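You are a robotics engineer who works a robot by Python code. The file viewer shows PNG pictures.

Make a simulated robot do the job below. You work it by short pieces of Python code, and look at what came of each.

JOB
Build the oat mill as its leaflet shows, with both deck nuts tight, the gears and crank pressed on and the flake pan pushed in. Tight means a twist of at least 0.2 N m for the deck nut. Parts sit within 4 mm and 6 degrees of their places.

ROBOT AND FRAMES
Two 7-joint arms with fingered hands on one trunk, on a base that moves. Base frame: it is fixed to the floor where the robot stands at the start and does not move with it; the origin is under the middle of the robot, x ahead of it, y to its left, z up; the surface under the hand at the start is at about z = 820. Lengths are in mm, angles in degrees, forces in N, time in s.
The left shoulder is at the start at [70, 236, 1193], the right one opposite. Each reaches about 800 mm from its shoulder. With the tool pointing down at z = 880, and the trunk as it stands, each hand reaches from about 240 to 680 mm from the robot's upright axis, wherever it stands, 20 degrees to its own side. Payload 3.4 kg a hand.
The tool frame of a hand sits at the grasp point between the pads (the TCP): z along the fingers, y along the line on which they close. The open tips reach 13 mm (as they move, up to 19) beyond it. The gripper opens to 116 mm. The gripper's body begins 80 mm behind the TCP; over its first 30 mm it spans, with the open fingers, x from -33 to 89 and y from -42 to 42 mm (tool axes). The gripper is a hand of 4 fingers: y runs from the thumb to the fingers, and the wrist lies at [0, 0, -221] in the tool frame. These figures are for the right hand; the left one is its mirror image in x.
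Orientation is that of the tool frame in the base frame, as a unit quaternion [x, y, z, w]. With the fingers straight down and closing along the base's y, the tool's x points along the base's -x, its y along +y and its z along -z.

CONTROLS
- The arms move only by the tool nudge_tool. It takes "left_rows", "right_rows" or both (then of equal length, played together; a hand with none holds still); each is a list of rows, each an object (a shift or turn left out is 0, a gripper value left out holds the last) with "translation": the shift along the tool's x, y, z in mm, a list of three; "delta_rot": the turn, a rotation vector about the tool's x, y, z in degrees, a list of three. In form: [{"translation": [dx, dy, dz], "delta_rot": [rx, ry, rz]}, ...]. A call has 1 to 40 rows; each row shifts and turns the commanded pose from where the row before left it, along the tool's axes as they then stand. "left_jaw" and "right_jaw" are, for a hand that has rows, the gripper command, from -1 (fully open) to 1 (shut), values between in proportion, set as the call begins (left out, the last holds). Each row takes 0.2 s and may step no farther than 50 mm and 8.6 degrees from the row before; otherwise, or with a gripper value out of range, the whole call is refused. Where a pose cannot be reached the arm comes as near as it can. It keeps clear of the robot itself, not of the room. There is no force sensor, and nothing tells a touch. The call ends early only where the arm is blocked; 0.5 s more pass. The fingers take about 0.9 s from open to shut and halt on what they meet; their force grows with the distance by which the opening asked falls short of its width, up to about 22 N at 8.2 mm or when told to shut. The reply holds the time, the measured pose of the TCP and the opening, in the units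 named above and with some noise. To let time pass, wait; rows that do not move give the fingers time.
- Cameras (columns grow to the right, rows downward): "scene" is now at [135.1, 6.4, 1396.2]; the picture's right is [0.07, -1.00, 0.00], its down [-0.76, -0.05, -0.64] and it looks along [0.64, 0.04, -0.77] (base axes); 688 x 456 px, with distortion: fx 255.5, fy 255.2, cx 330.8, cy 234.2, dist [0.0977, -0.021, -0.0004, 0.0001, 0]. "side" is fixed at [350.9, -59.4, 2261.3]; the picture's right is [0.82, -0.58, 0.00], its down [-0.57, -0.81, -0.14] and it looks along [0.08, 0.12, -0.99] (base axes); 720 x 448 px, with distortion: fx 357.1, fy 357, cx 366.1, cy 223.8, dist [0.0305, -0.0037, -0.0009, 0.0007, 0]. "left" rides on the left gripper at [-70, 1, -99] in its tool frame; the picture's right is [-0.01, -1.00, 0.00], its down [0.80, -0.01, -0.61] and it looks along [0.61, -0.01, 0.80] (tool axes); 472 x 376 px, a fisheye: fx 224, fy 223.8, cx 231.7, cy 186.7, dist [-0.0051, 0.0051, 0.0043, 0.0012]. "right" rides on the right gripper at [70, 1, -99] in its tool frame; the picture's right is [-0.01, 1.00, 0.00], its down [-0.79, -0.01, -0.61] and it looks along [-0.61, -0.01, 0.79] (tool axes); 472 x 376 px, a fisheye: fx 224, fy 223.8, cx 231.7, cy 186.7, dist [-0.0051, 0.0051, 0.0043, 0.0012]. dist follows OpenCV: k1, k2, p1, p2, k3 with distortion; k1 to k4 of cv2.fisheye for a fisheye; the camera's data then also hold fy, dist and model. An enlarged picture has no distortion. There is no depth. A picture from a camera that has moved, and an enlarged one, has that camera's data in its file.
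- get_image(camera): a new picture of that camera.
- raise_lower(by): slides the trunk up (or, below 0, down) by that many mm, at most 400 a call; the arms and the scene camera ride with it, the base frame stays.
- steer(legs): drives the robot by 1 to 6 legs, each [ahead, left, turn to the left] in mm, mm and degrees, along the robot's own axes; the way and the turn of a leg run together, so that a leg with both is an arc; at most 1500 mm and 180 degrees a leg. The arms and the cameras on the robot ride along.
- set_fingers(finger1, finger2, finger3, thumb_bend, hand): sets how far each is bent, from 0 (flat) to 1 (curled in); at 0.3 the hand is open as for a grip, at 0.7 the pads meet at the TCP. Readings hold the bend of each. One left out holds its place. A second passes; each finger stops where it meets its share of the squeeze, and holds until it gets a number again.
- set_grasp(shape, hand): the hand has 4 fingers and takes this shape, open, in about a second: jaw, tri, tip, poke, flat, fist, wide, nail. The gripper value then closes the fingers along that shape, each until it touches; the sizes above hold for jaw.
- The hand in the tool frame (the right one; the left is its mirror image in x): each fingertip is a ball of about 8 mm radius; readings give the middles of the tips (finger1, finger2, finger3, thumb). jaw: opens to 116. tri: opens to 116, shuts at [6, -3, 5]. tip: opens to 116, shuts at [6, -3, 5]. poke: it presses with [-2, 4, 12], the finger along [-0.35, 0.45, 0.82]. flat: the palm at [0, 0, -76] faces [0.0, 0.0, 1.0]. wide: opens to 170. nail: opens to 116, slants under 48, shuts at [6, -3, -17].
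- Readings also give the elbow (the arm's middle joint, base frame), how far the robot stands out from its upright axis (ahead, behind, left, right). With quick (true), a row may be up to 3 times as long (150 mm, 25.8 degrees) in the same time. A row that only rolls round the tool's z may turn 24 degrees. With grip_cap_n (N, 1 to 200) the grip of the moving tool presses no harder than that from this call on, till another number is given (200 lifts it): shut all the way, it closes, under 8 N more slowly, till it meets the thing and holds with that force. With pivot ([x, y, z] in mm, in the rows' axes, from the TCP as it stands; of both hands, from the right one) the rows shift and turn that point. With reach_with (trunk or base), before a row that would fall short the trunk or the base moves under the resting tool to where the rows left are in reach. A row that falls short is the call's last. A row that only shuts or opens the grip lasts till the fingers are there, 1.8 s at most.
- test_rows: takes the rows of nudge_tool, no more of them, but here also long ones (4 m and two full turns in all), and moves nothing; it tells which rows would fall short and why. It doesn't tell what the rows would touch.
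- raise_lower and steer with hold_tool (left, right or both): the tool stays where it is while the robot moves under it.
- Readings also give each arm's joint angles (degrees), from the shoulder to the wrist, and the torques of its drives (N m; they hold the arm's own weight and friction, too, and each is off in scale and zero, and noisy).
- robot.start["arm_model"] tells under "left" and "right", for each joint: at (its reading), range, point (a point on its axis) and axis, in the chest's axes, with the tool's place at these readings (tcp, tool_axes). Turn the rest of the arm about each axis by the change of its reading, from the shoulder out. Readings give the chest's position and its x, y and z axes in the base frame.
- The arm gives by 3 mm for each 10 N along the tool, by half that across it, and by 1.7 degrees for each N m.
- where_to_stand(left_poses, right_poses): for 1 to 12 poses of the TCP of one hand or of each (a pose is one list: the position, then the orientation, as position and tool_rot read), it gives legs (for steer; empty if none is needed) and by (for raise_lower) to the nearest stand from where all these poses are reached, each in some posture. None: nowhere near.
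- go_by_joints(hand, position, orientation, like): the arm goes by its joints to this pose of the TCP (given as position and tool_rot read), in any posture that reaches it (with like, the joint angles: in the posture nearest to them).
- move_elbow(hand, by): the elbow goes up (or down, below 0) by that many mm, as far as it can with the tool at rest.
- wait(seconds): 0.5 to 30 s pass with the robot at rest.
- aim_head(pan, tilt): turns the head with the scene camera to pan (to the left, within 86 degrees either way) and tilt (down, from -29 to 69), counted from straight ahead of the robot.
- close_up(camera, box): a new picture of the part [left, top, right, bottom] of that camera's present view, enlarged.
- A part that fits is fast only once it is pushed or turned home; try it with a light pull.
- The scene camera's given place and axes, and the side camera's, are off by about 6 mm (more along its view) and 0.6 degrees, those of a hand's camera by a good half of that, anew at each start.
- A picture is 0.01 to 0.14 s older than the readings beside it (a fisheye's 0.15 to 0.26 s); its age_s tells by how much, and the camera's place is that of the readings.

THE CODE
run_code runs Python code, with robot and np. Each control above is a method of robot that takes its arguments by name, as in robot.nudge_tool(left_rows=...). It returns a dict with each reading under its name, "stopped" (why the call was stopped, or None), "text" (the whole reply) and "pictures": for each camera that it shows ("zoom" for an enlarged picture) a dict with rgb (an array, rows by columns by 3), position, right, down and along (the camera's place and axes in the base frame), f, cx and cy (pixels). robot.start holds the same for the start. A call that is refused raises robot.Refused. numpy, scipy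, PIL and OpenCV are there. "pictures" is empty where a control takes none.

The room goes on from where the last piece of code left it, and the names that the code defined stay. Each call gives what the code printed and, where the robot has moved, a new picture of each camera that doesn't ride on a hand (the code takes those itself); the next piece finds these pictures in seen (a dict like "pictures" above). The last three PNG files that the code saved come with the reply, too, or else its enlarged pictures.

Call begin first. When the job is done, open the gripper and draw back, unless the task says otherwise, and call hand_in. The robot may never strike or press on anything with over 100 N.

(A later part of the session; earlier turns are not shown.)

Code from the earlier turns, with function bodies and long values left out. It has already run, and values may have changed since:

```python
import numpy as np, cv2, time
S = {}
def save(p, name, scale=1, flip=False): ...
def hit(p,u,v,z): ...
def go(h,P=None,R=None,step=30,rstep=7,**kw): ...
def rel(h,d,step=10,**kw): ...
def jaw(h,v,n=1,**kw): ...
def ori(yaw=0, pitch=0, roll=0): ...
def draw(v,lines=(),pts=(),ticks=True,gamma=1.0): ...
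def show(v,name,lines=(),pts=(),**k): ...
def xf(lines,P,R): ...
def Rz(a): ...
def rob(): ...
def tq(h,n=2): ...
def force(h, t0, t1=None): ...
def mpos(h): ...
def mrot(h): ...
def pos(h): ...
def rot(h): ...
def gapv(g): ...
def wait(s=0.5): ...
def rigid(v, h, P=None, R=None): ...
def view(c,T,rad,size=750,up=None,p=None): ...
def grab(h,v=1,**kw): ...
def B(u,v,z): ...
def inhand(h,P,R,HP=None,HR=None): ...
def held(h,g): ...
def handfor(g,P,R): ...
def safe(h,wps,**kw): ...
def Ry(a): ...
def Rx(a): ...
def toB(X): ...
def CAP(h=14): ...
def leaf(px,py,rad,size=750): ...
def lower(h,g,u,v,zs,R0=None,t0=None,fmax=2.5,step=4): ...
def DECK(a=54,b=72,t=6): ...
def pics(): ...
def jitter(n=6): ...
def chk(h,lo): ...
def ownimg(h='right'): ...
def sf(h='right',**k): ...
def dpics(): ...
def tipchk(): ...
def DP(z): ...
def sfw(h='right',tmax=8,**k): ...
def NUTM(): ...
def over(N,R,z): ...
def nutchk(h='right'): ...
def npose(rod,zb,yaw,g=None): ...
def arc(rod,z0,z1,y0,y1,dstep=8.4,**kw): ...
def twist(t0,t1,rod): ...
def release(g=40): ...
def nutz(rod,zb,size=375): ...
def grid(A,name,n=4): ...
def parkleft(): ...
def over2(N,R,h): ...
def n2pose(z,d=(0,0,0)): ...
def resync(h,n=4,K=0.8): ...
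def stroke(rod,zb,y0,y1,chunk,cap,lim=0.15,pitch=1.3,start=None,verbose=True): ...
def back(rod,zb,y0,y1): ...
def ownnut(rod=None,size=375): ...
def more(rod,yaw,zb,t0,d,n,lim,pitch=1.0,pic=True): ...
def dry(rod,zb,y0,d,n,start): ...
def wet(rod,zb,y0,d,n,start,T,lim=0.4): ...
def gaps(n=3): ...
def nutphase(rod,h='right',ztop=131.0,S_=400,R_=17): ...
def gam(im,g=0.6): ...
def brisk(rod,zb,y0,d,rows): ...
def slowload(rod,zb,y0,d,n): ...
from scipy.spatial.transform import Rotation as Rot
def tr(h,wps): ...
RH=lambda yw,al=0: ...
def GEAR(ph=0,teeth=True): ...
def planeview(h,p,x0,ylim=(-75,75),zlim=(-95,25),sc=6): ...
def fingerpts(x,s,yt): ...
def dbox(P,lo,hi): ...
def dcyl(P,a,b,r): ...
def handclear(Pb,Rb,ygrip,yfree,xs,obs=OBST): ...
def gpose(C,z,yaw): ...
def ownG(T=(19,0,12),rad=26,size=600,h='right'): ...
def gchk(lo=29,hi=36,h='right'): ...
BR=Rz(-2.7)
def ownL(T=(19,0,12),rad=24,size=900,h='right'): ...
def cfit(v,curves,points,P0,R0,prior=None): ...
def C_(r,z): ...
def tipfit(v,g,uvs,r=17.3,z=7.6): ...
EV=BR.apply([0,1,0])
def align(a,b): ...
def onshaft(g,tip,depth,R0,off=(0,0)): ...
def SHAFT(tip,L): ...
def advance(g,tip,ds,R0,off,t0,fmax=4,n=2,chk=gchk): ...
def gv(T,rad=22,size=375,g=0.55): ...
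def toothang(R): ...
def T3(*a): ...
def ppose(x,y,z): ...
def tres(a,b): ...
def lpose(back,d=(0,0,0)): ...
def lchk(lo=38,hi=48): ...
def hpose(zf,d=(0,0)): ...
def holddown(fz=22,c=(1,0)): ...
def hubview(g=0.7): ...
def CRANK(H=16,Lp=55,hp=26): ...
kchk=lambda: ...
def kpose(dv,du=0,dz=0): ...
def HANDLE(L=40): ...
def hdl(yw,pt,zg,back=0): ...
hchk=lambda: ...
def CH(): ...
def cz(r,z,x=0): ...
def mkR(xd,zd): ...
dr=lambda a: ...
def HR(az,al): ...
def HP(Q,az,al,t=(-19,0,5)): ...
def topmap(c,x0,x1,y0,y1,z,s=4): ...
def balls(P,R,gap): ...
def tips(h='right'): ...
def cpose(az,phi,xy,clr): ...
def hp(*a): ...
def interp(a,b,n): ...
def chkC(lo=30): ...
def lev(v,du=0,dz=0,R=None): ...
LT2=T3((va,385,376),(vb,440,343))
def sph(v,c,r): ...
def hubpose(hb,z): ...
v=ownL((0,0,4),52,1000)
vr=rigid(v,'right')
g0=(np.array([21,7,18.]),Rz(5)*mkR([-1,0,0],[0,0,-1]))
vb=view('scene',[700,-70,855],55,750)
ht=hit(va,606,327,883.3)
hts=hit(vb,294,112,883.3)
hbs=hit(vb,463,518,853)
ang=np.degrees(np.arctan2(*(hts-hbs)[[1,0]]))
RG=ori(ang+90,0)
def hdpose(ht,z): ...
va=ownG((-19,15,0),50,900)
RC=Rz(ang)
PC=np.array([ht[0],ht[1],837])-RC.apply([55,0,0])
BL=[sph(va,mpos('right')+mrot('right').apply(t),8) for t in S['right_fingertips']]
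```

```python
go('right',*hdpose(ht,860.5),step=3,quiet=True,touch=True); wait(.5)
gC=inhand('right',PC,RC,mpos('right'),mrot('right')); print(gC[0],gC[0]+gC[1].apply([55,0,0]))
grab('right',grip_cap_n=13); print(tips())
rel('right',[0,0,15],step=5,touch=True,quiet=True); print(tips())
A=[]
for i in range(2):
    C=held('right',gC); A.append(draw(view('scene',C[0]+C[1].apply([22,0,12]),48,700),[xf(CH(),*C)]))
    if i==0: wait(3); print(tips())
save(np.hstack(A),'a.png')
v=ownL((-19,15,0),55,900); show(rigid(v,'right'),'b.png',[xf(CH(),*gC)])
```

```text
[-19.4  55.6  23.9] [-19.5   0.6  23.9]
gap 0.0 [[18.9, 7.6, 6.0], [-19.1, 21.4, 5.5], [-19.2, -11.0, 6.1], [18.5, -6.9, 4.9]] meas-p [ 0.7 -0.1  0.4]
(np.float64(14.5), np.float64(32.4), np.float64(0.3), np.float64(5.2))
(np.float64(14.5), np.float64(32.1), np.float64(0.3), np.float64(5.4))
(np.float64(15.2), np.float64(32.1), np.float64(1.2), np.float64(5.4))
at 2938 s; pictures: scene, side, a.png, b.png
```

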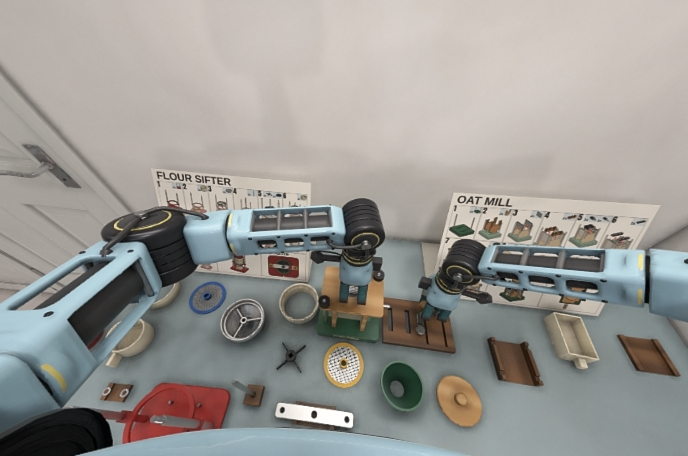

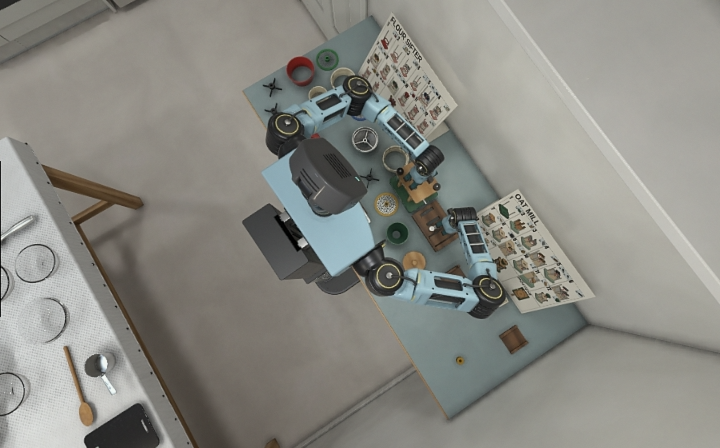

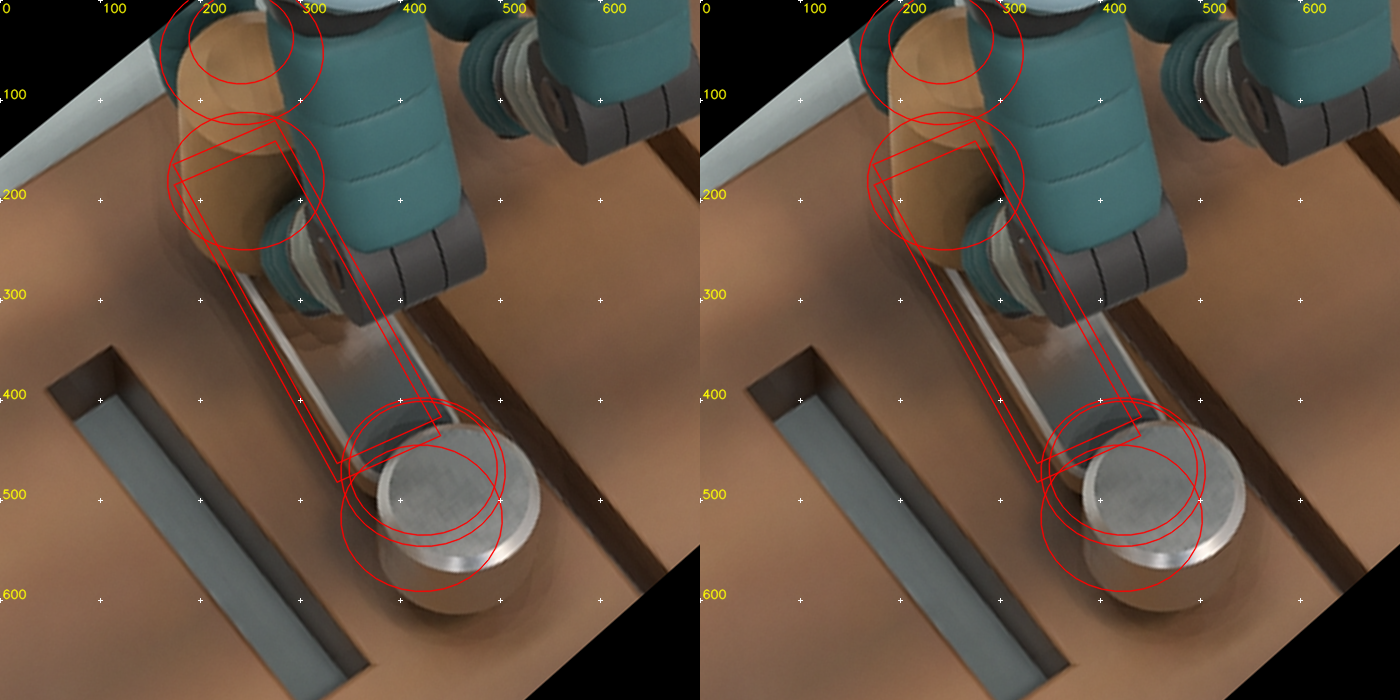

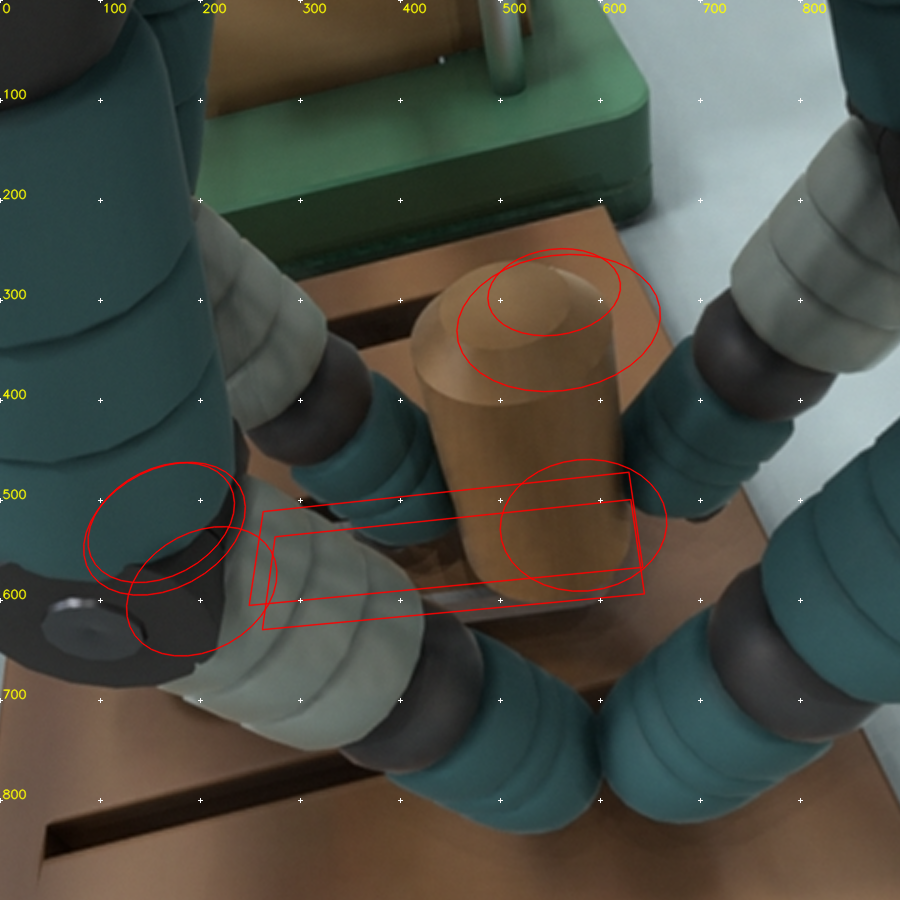

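```python
gC=(gC[0]+[0.8,4.8,0],gC[1])
def crk(depth,th=0,du=0,dz=0,tip=None):
    tip=LT2 if tip is None else tip
    xd=BR.apply([-np.cos(np.radians(th)),0,-np.sin(np.radians(th))])
    return tip+EV*depth+BR.apply([du,0,dz]),mkR(xd,-EV)
def hk(*a,**k): return handfor(gC,*crk(*a,**k))
w=[([705,-100,885],ori(35,0)),([690,-110,895],BR*Rx(20)*ori(-5)),([660,-85,925],BR*Rx(55)*ori(-50)),hk(-30)]
print(tr('right',w+[hk(12),hk(12,25),hk(12,50)]))
for P,R in w+[hk(12),hk(12,50)]: print(np.round(P),'hub',P+R.apply(gC[0]),'wrist',P+R.apply([0,0,-221]),'cam',P+R.apply([97,0,-105]))
print(tr('right',w))
for x in w:
    safe('right',[x],step=16,rstep=6.5,quiet=True); chkC(29.5)
resync('right'); print(S['right_joint angles'])
C=held('right',gC); c0=C[0]+EV*8+BR.apply([-15,0,0])
va=view('scene',c0,55,750); vb=view('side',c0,55,750)
show([va,vb],'a.png',[xf(CH(),*C),SHAFT(LT2,18)])
show(view('right',c0,65,750),'b.png',[xf(CH(),*C),SHAFT(LT2,18)])
```

```text
every row is in reach
[ 705 -100  885] hub [685.6 -39.9 861.1] wrist [ 705. -100. 1106.] cam [ 625.5 -155.6  990. ]
[ 690 -110  895] hub [716.7 -48.  892.5] wrist [ 686.4 -185.5 1102.7] cam [ 592.2 -133.4  996.6]
[660 -85 925] hub [719.7 -54.1 931.4] wrist [ 651.5 -265.8 1051.8] cam [ 595.7 -125.4 1046.1]
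[628. -32. 957.] hub [689.8 -10.8 938.1] wrist [ 617.7 -252.5  956.5] cam [ 623.5 -136.8 1053.6]
[630.  10. 957.] hub [691.8  31.2 938.1] wrist [ 619.7 -210.6  956.5] cam [ 625.5  -94.9 1053.6]
[638.  10. 904.] hub [691.8  31.2 938.1] wrist [ 627.3 -210.9  903.5] cam [558.6 -91.7 966.2]
every row is in reach
(np.float64(15.2), np.float64(32.1), np.float64(1.2), np.float64(5.4))
(np.float64(15.2), np.float64(32.1), np.float64(1.2), np.float64(5.4))
(np.float64(15.2), np.float64(32.1), np.float64(1.2), np.float64(5.4))
(np.float64(15.2), np.float64(32.1), np.float64(1.2), np.float64(5.4))
[42.3, 65.2, -103.3, 86.7, 8.5, 68.1, 117.3]
at 2950 s; pictures: scene, side, a.png, b.png
```

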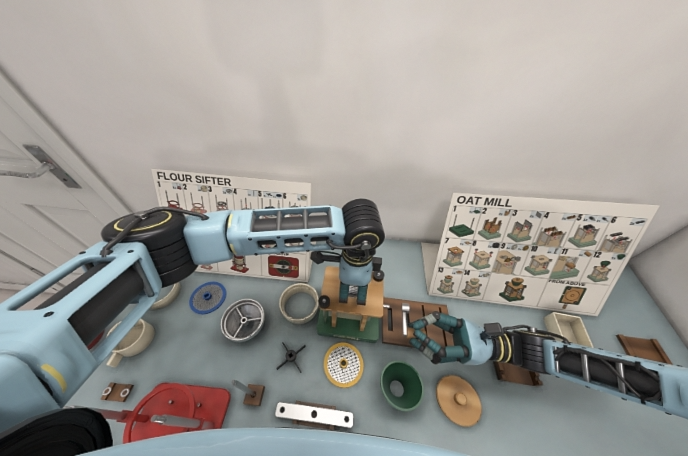

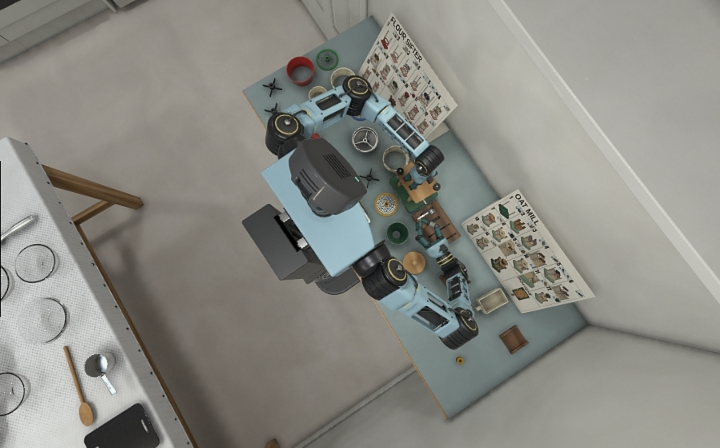

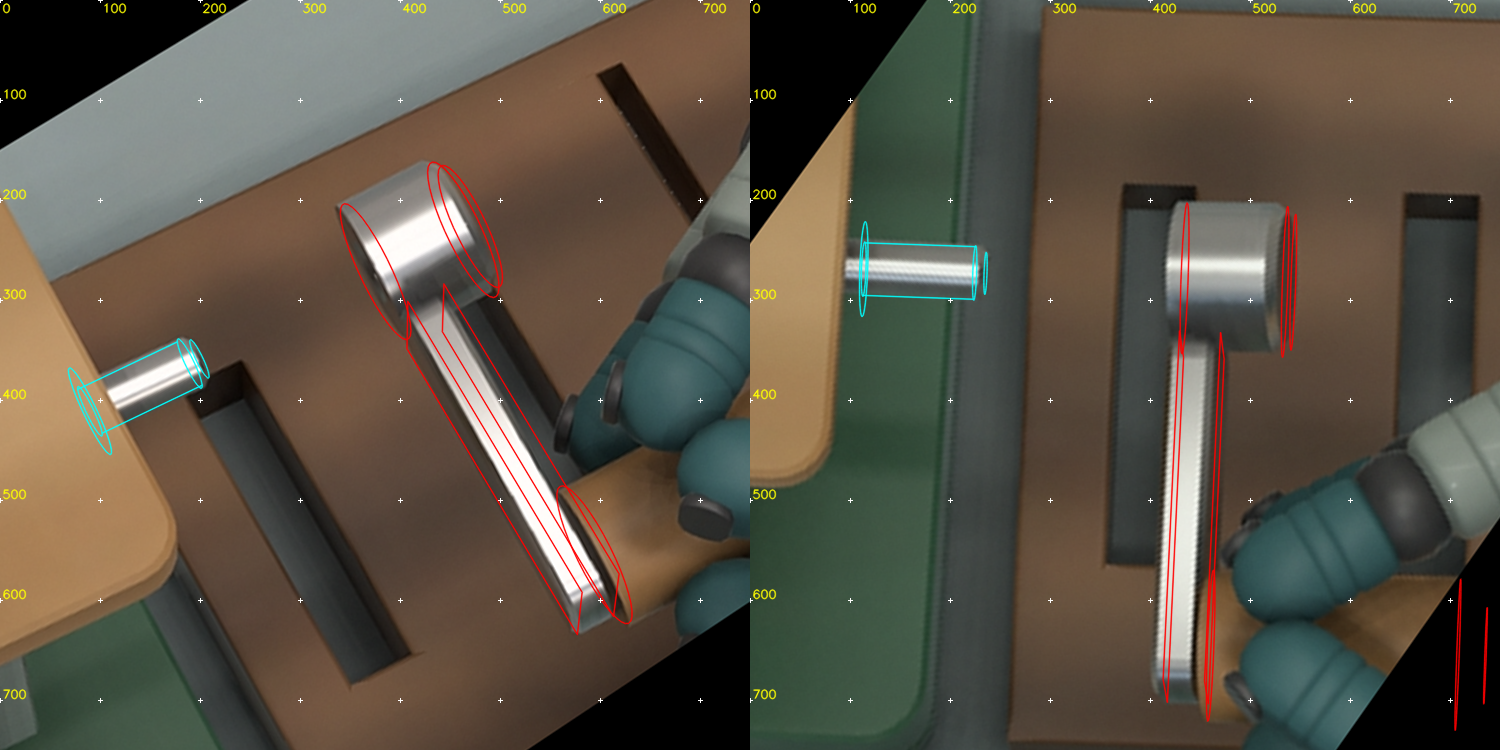

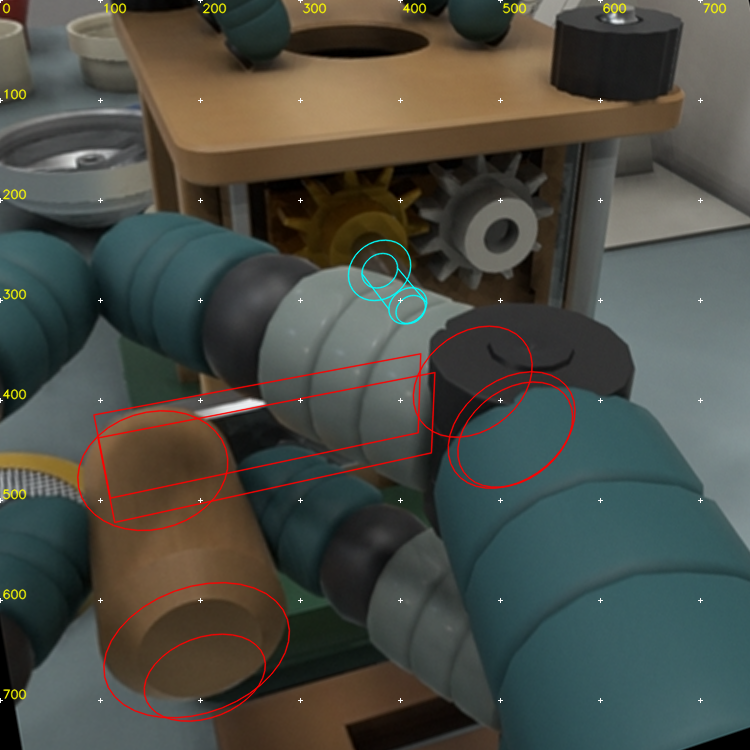

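```python
vh=view('right',c0,65,750)
C=held('right',gC)
sg=1 if C[1].apply([0,1,0])[2]>0 else -1
curH=[(cz(7,46.3,55),[(141,650),(200,599),(262,635),(196,682)],vh),(cz(11,42.3,55),[(100,630),(190,551),(281,610)],vh),(cz(11,6.3,55),[(150,412),(88,455),(222,440)],vh),(np.array([[0,8*sg,6],[70,8*sg,6.]]),[(200,419),(263,406)],vh)]
curS=[(cz(11.1,0),[(335,208),(372,262),(398,318)],va),(cz(11.1,14.8),[(425,160),(484,292)],va),(np.array([[0,8*sg,0],[70,8*sg,0.]]),[(405,316),(575,592)],va),(np.array([[0,8*sg,6],[70,8*sg,6.]]),[(440,305),(603,575)],va)]
curT=[(cz(11.1,0),[(422,203),(417,270),(420,345)],vb),(cz(11.1,14.8),[(520,203),(512,270),(518,350)],vb),(np.array([[0,8*sg,0],[70,8*sg,0.]]),[(420,345),(405,660)],vb),(np.array([[0,8*sg,6],[70,8*sg,6.]]),[(457,345),(446,660)],vb)]
for nm,cu in (('hand',curH),('s+t',curS+curT),('all',curH+curS+curT)):
    P_,R_=cfit(vh,cu,[],*C,prior=np.array([.5,.5,.5,.3,.3,.3])); print(nm,toB(P_),BR.inv().apply(R_.apply([0,0,1])).round(3).tolist(),BR.inv().apply(R_.apply([1,0,0])).round(3).tolist())
show([va,vb],'a.png',[xf(CH(),P_,R_),SHAFT(LT2,18)]); show(vh,'b.png',[xf(CH(),P_,R_)])
```

```text
rms 2.24 x [ 1.1  5.1 -5.1 -5.5  0.4 -0.5]
hand [ -15.8 -116.    83.8] [-0.009, -0.995, 0.095] [-1.0, 0.009, 0.004]
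rms 2.22 x [ 0.1  1.6  1.  -4.  -2.   0.8]
s+t [ -16.7 -119.5   90. ] [0.012, -0.998, 0.067] [-0.999, -0.015, -0.037]
rms 3.67 x [ 0.   1.  -0.1 -7.7 -1.5  0.4]
all [ -16.7 -120.1   88.9] [0.006, -0.991, 0.131] [-0.999, -0.01, -0.031]
at 2950 s; pictures: a.png, b.png
```

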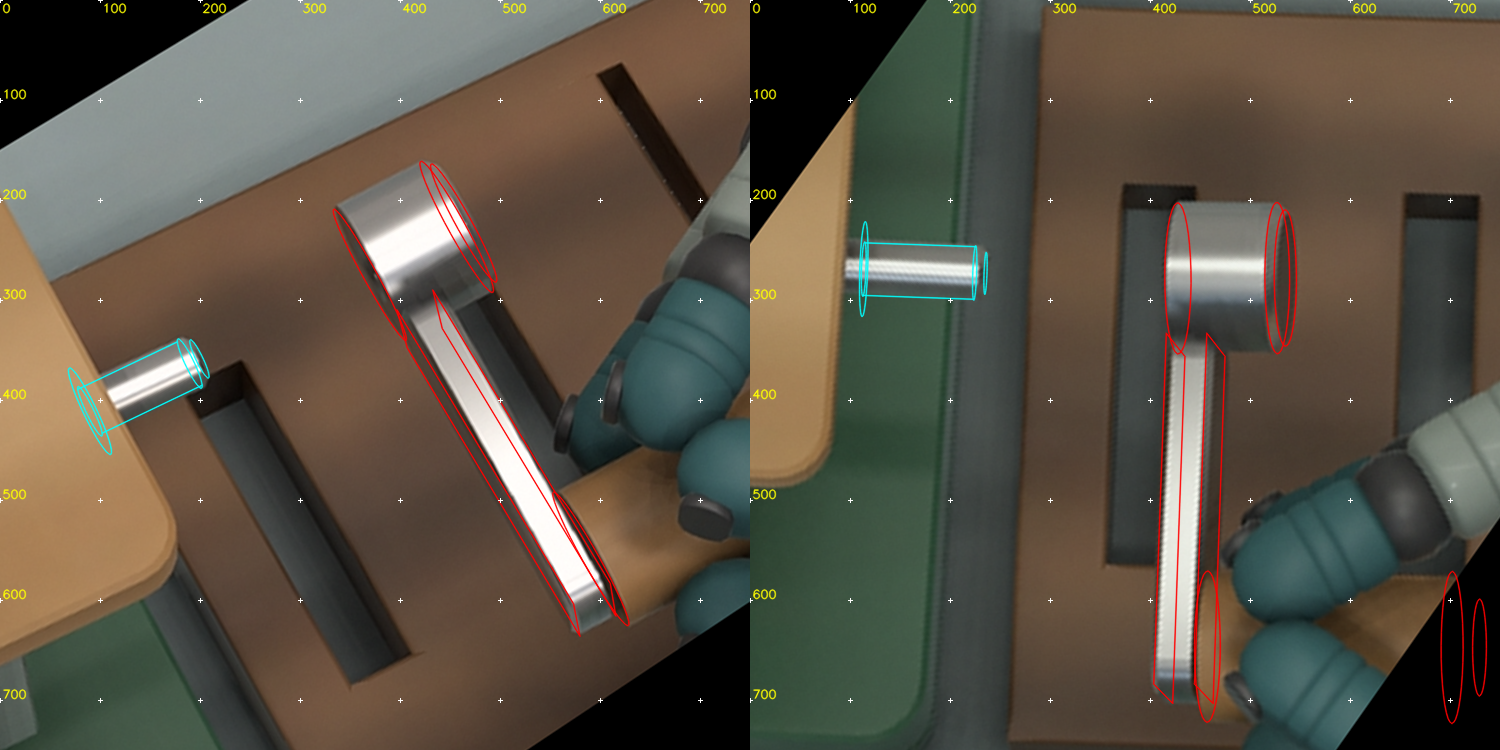

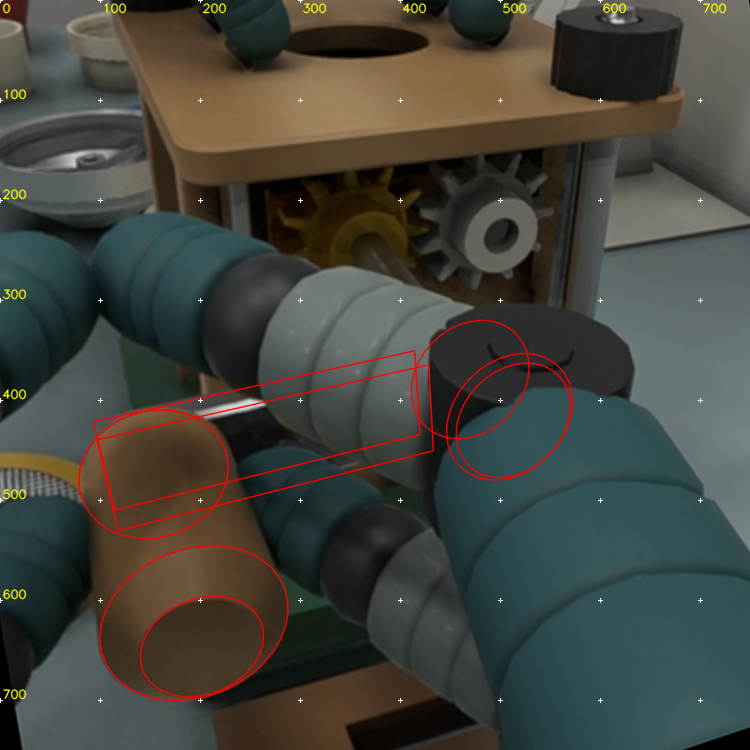

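```python
R2=Rot.from_rotvec(BR.apply([np.radians(1.0),0,0]))*R_
gC=inhand('right',P_,R2); print(BR.inv().apply(R2.apply([0,0,1])).round(3).tolist())
go('right',*hk(-14),step=6,rstep=2.5,quiet=True,touch=True); resync('right')
go('right',*hk(-4),step=4,quiet=True,touch=True); t0=tq('right',2); chkC(29.5)
def two(rad=24,size=750,name='a.png'):
    C=held('right',gC); c0=LT2-EV*4
    va=view('scene',c0,rad,size); vb=view('side',c0,rad,size)
    show([va,vb],name,[xf(CH(),*C),SHAFT(LT2,18)]); return va,vb
va,vb=two(); print(BR.inv().apply(mpos('right')-pos('right')))
```

```text
[0.006, -0.994, 0.113]
(np.float64(15.2), np.float64(32.2), np.float64(1.2), np.float64(5.2))
[ 0.6 -0.6  0.1]
at 2955 s; pictures: scene, side, a.png
```

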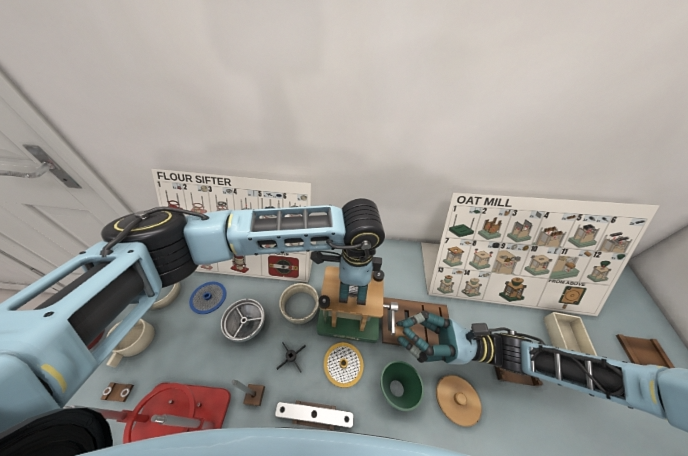

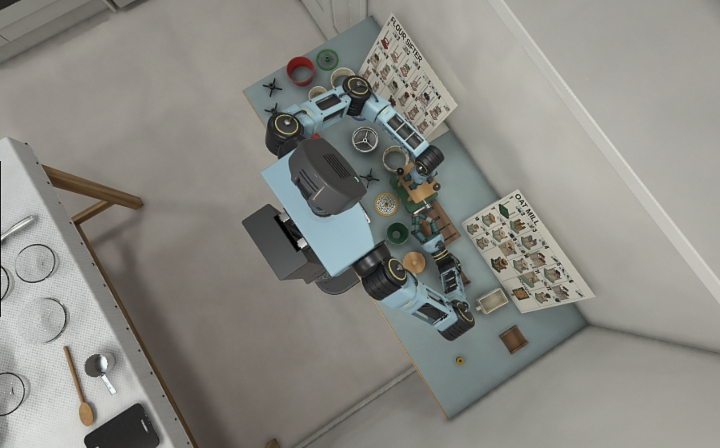

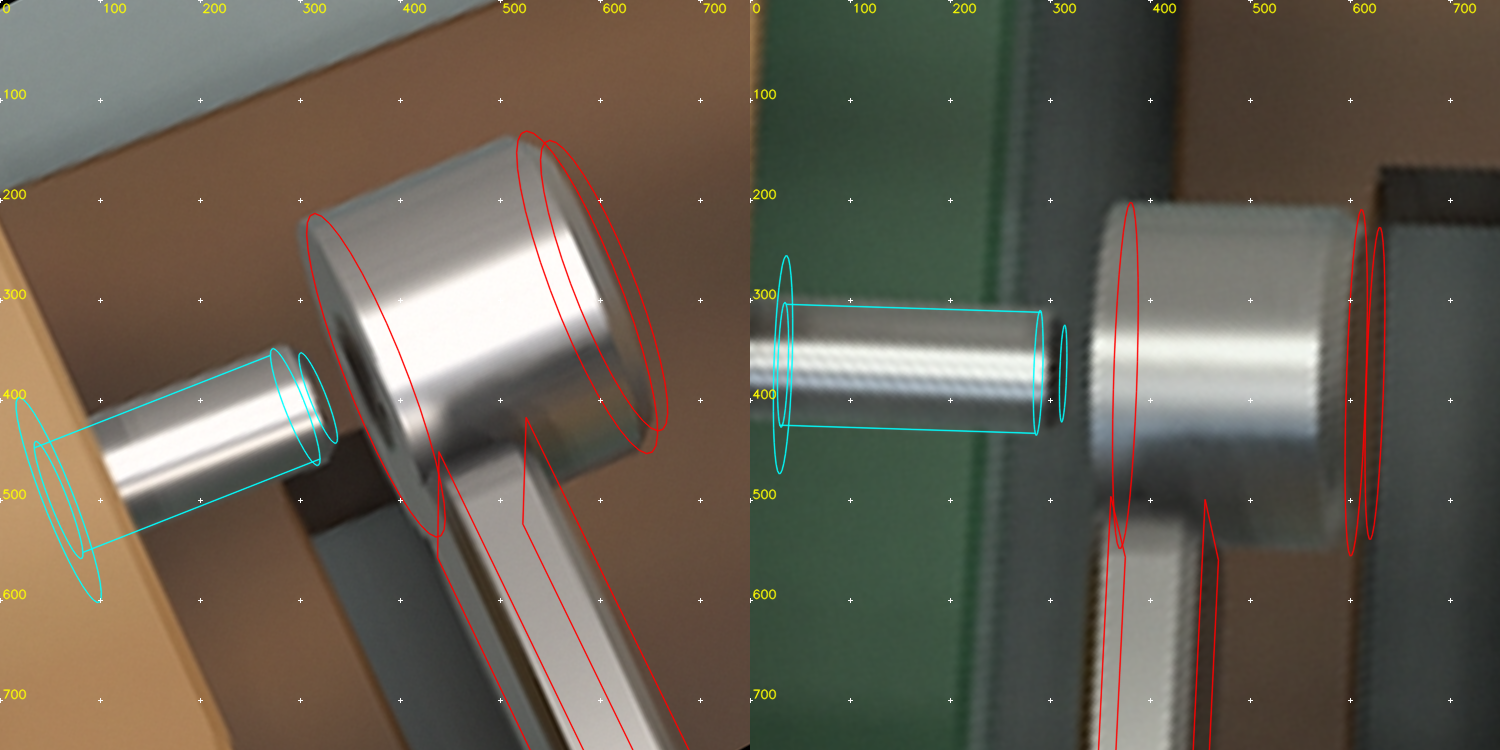

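```python
C=held('right',gC); gC=inhand('right',C[0]+EV*0.9-BR.apply([0.45,0,0]),Rot.from_rotvec(BR.apply([np.radians(-3.5),0,0]))*C[1])
go('right',*hk(-2.5),step=3,rstep=2,quiet=True,touch=True); t0=tq('right',2)
va,vb=two(name='b.png')
A=[]
for d in (0,2,4,6):
    go('right',*hk(d),step=3,quiet=True,touch=True); F,tw=force('right',t0,tq('right',1)); Fb=BR.inv().apply(F); print(d,Fb,tips())
    if Fb[1]>2.5 or tips()[1]<29: break
va,vb=two()
```

```text
0 [-0.2 -0.3 -0.2] (np.float64(15.2), np.float64(31.6), np.float64(1.2), np.float64(5.8))
2 [-0.   1.2  0.3] (np.float64(15.2), np.float64(33.6), np.float64(2.2), np.float64(4.8))
4 [-0.5  0.7 -0.1] (np.float64(8.3), np.float64(25.4), np.float64(3.6), np.float64(4.6))
at 2962 s; pictures: scene, side, b.png, a.png
```

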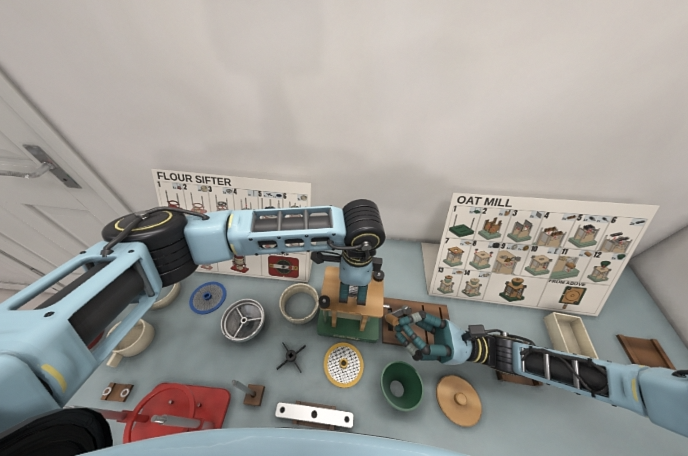

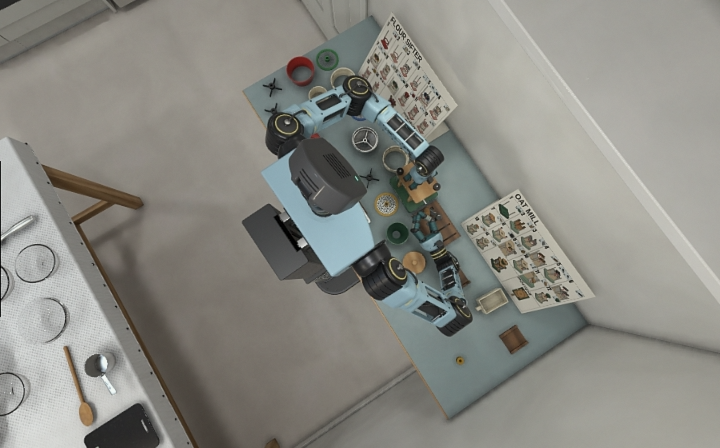

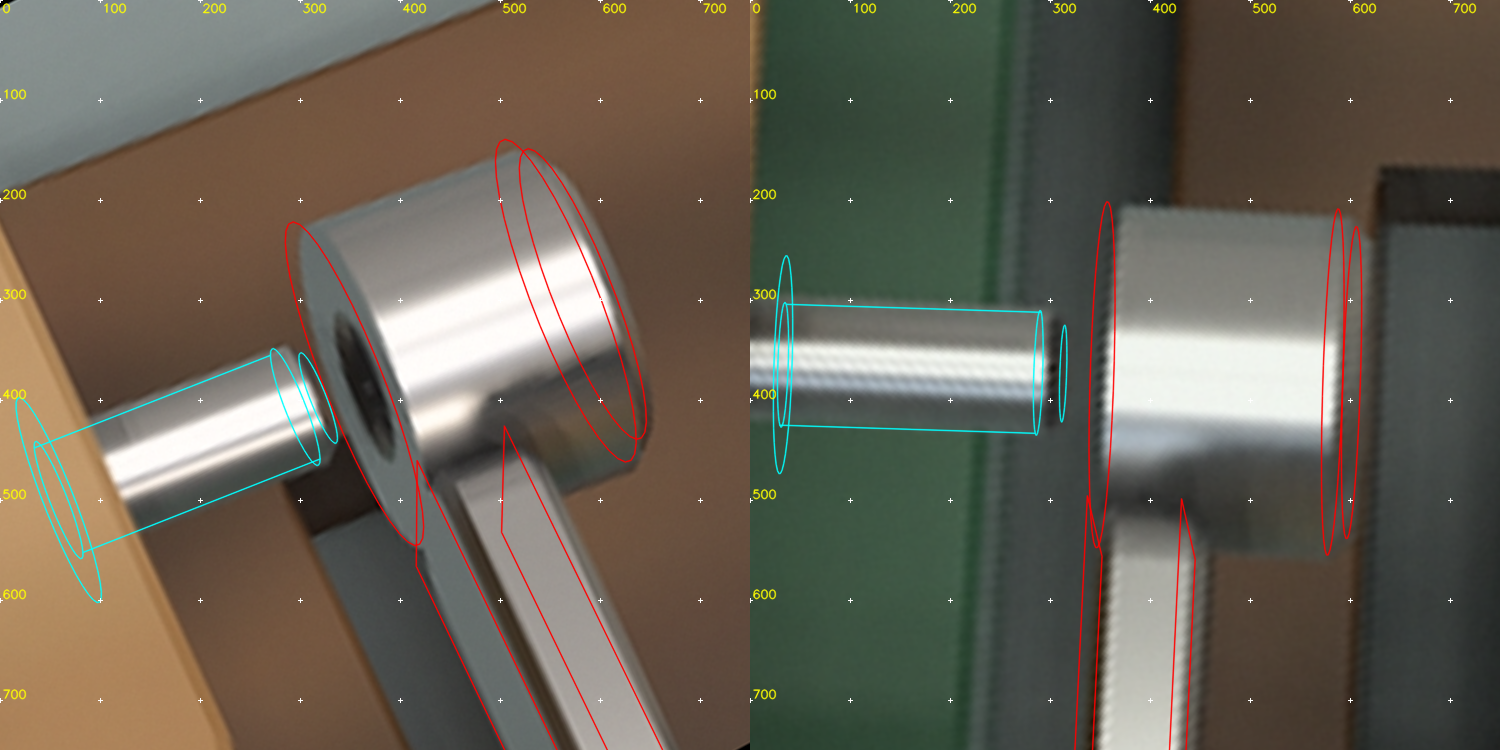

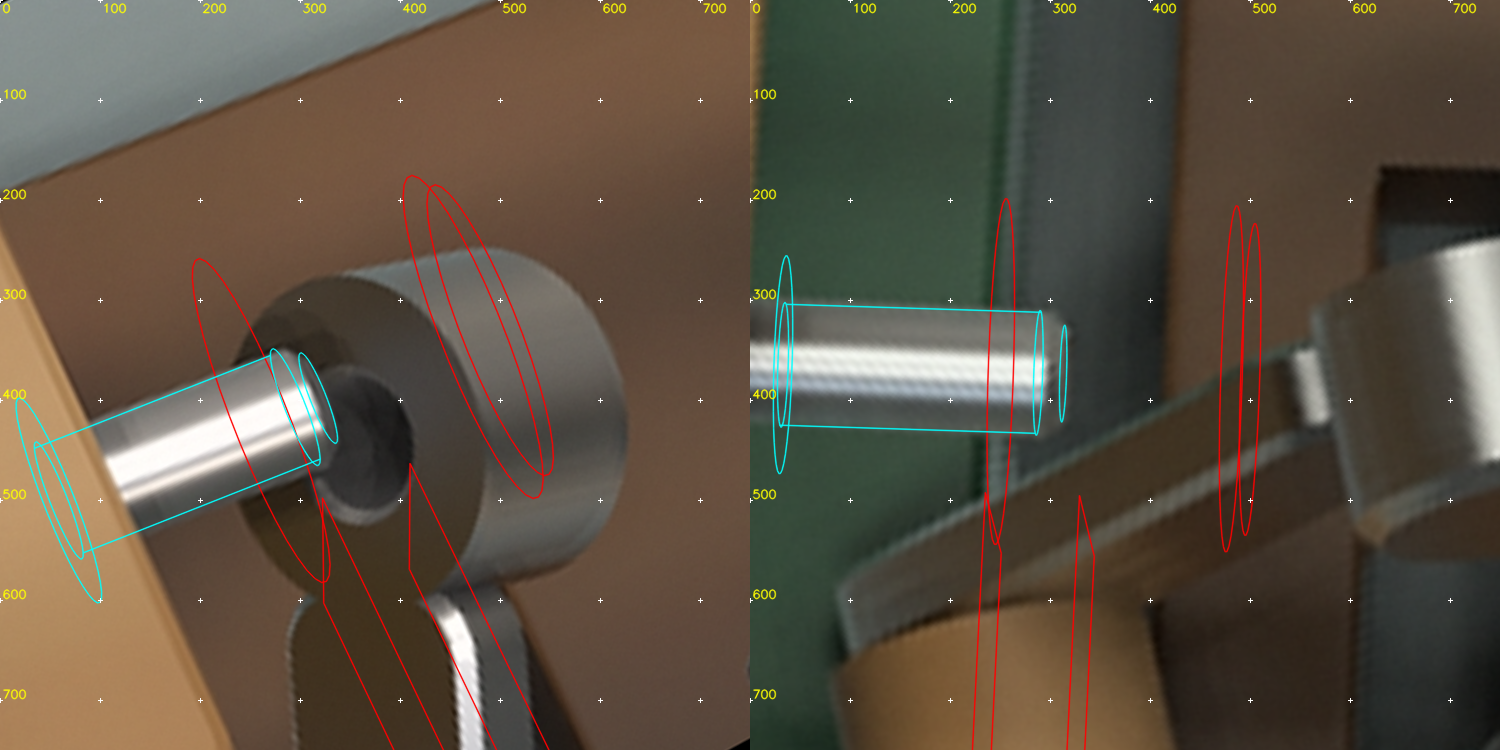

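```python
wait(1.0); print(tips())
go('right',pos('right')-EV*70+[0,0,25],None,step=15,quiet=True)
jaw('right',gapv(80),quiet=True,grip_cap_n=200)
c0=B(-10,-105,0)
va=view('scene',c0,75,750); vb=view('side',c0,75,750); vh=view('right',c0,75,750)
show([va,vb],'a.png'); show(vh,'b.png')
```

```text
(np.float64(12.6), np.float64(15.5), np.float64(7.3), np.float64(4.8))
at 2966 s; pictures: scene, side, a.png, b.png
```

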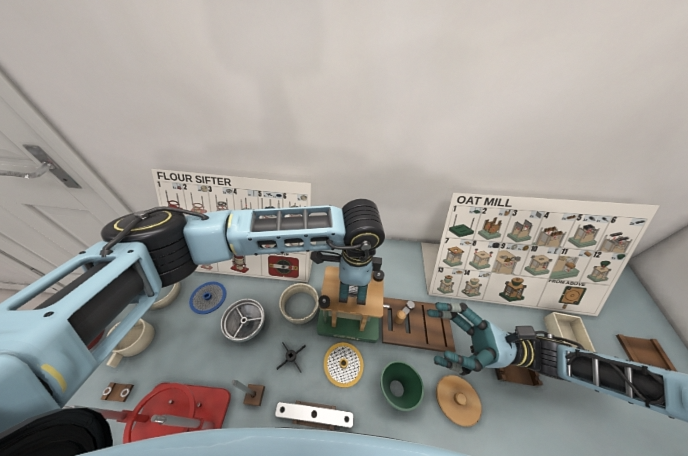

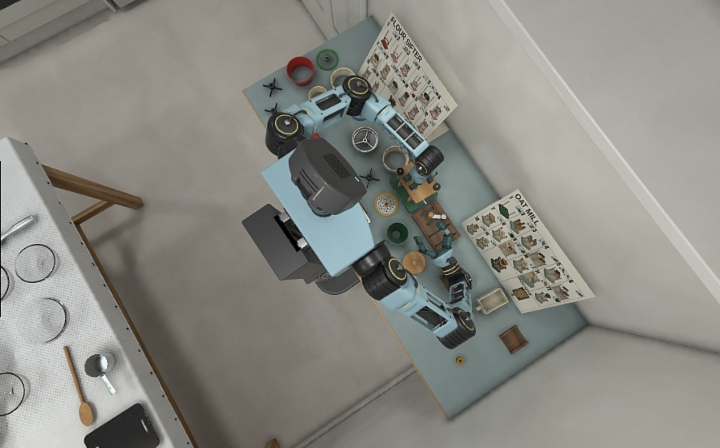

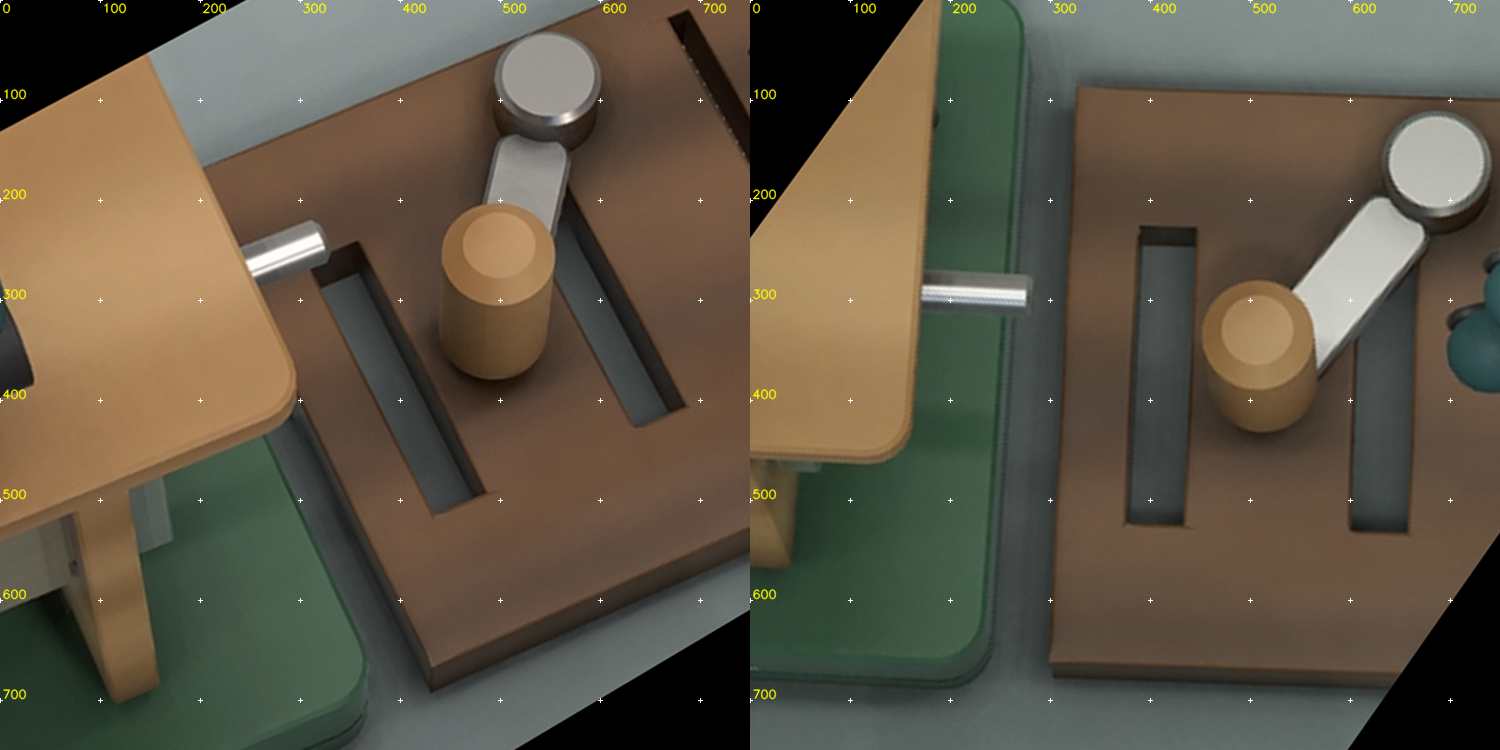

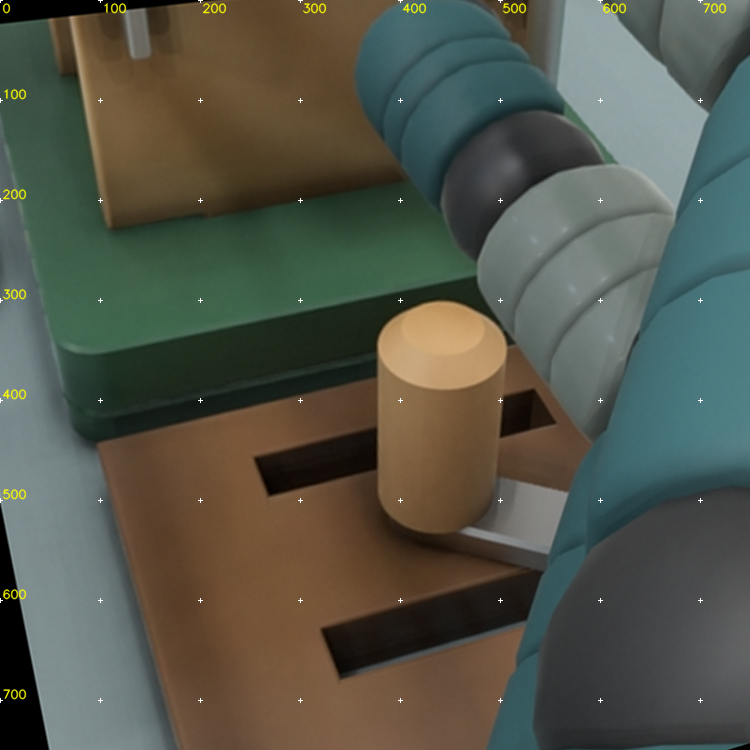

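```python
hts=hit(va,499,244,883.3); hbs=hit(va,548,73,853); print(hts,hbs,hit(vb,507,330,883.3),hit(vb,686,162,853))
w=[(pos('right')+[10,-20,35],BR*Rx(75)*ori(-70)),([670,-110,995],BR*Rx(45)*ori(-35)),([690,-90,960],ori(10,0)),([700,-70,940],ori(60,0)),([701,-45,925],ori(95,0))]
print(tr('right',w)); safe('right',w,step=35,rstep=8)
jaw('right',gapv(36),quiet=True); resync('right')
RG=ori(95,0)
go('right',*hdpose(hts,900),step=10,quiet=True); wait(.5)
vh=view('right',hts+[15,-15,-25],55,750); vs=view('scene',[640,-148,837],40,750)
RC=Rz(np.degrees(np.arctan2(*(hts-hbs)[[1,0]]))); PC=np.array([hts[0],hts[1],837])-RC.apply([55,0,0])
show([vh,vs],'a.png',[xf(CH(),PC,RC)])
```

```text
[698.  -21.7 883.3] [740.1 -56.8 853. ] [697.9 -21.8 883.3] [739.9 -57.  853. ]
every row is in reach
right p=[701.2 -45.9 924.4] meas-p=[ 0.  -0.1 -0. ] ypr=[95.1 -0.2  0.3] dR=[0. 0. 0.] gap=79.8 j=[73, 52, -104, 114, -112, 70, 62] elbow=[568, -290, 1264]
at 2978 s; pictures: scene, side, a.png
```

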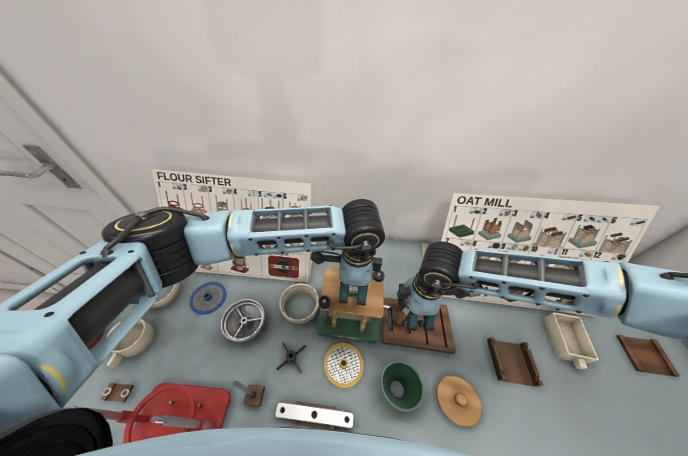

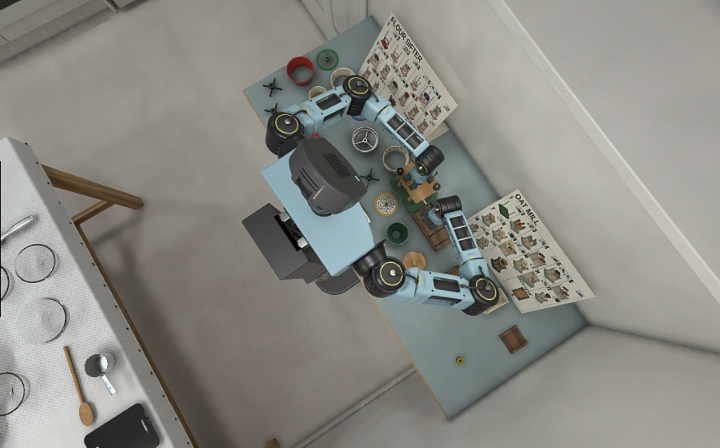

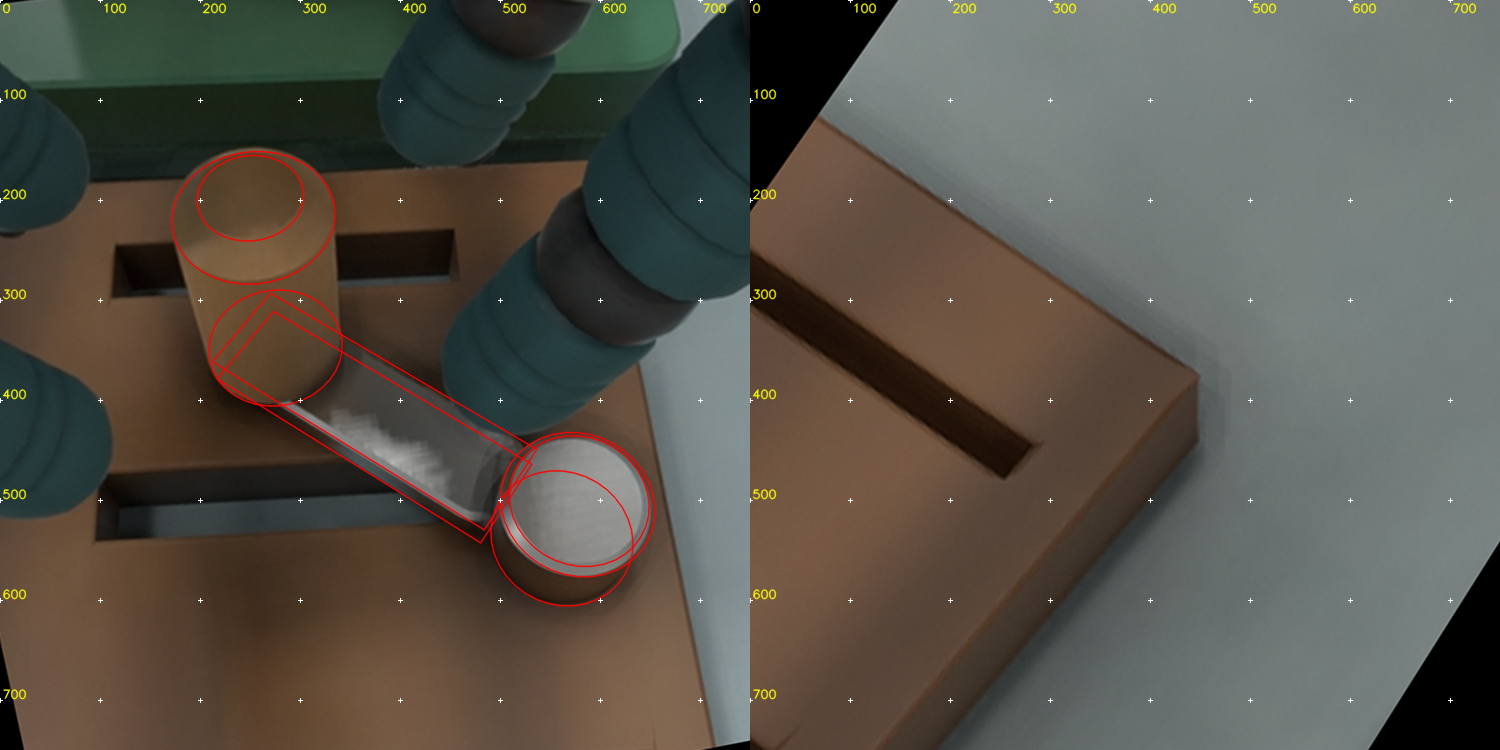

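```python
CN=hit(vs,448,374,837); print('corner',CN)
jaw('right',gapv(30),quiet=True)
go('right',*hdpose(hts,880),step=7,quiet=True,touch=True); resync('right')
go('right',*hdpose(hts,871),step=4,quiet=True,touch=True)
grab('right',grip_cap_n=16); t=tips(); print(t)
PC2=PC+rot('right').apply([0,t[3],0])
gC=inhand('right',PC2,RC)
a0=np.degrees(np.arctan2(*RC.apply([1,0,0])[[1,0]]))
def flat(hxy,a,dz=1.0):
    R=Rz(a); return np.array([hxy[0],hxy[1],837+dz])-R.apply([55,0,0]),R
H0_=(PC2+RC.apply([55,0,0]))[:2]; H1_=np.array([692,-60.]); H2_=CN[:2]+dr(42.3)[:2]*66; H3_=CN[:2]+dr(42.3)[:2]*46
w=[handfor(gC,*flat(H0_+(H1_-H0_)*s,a0+(75-a0)*s)) for s in (0.001,.25,.5,.75,1)]+[handfor(gC,*flat(H1_+(H2_-H1_)*s,75+(42.3-75)*s)) for s in (.33,.67,1)]
print(a0,tr('right',w+[handfor(gC,*flat(H3_,42.3))]))
safe('right',w[:5],step=8,rstep=5,quiet=True,touch=True); chkC(29)
safe('right',w[5:],step=8,rstep=5,quiet=True,touch=True); chkC(29)
C=held('right',gC)
vs=view('scene',C[0]+C[1].apply([15,0,10]),55,750); vh=view('right',C[0]+C[1].apply([15,0,10]),55,750)
show([vh,vs],'a.png',[xf(CH(),*C)]); print(S['right_joint angles'])
```

```text
corner [ 633.7 -152.5  837. ]
gap 0.1 [[18.6, 8.7, 6.5], [-19.5, 21.2, 6.5], [-19.3, -12.6, 6.8], [19.2, -6.0, 5.7]] meas-p [0.  1.8 1. ]
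(np.float64(14.7), np.float64(33.8), np.float64(1.3), np.float64(4.3))
140.19327978867435 every row is in reach
(np.float64(14.7), np.float64(33.2), np.float64(1.3), np.float64(4.6))
(np.float64(14.7), np.float64(33.2), np.float64(1.3), np.float64(4.6))
[54.5, 63.7, -95.1, 115.0, -122.5, 64.7, 152.3]
at 2993 s; pictures: scene, side, a.png
```

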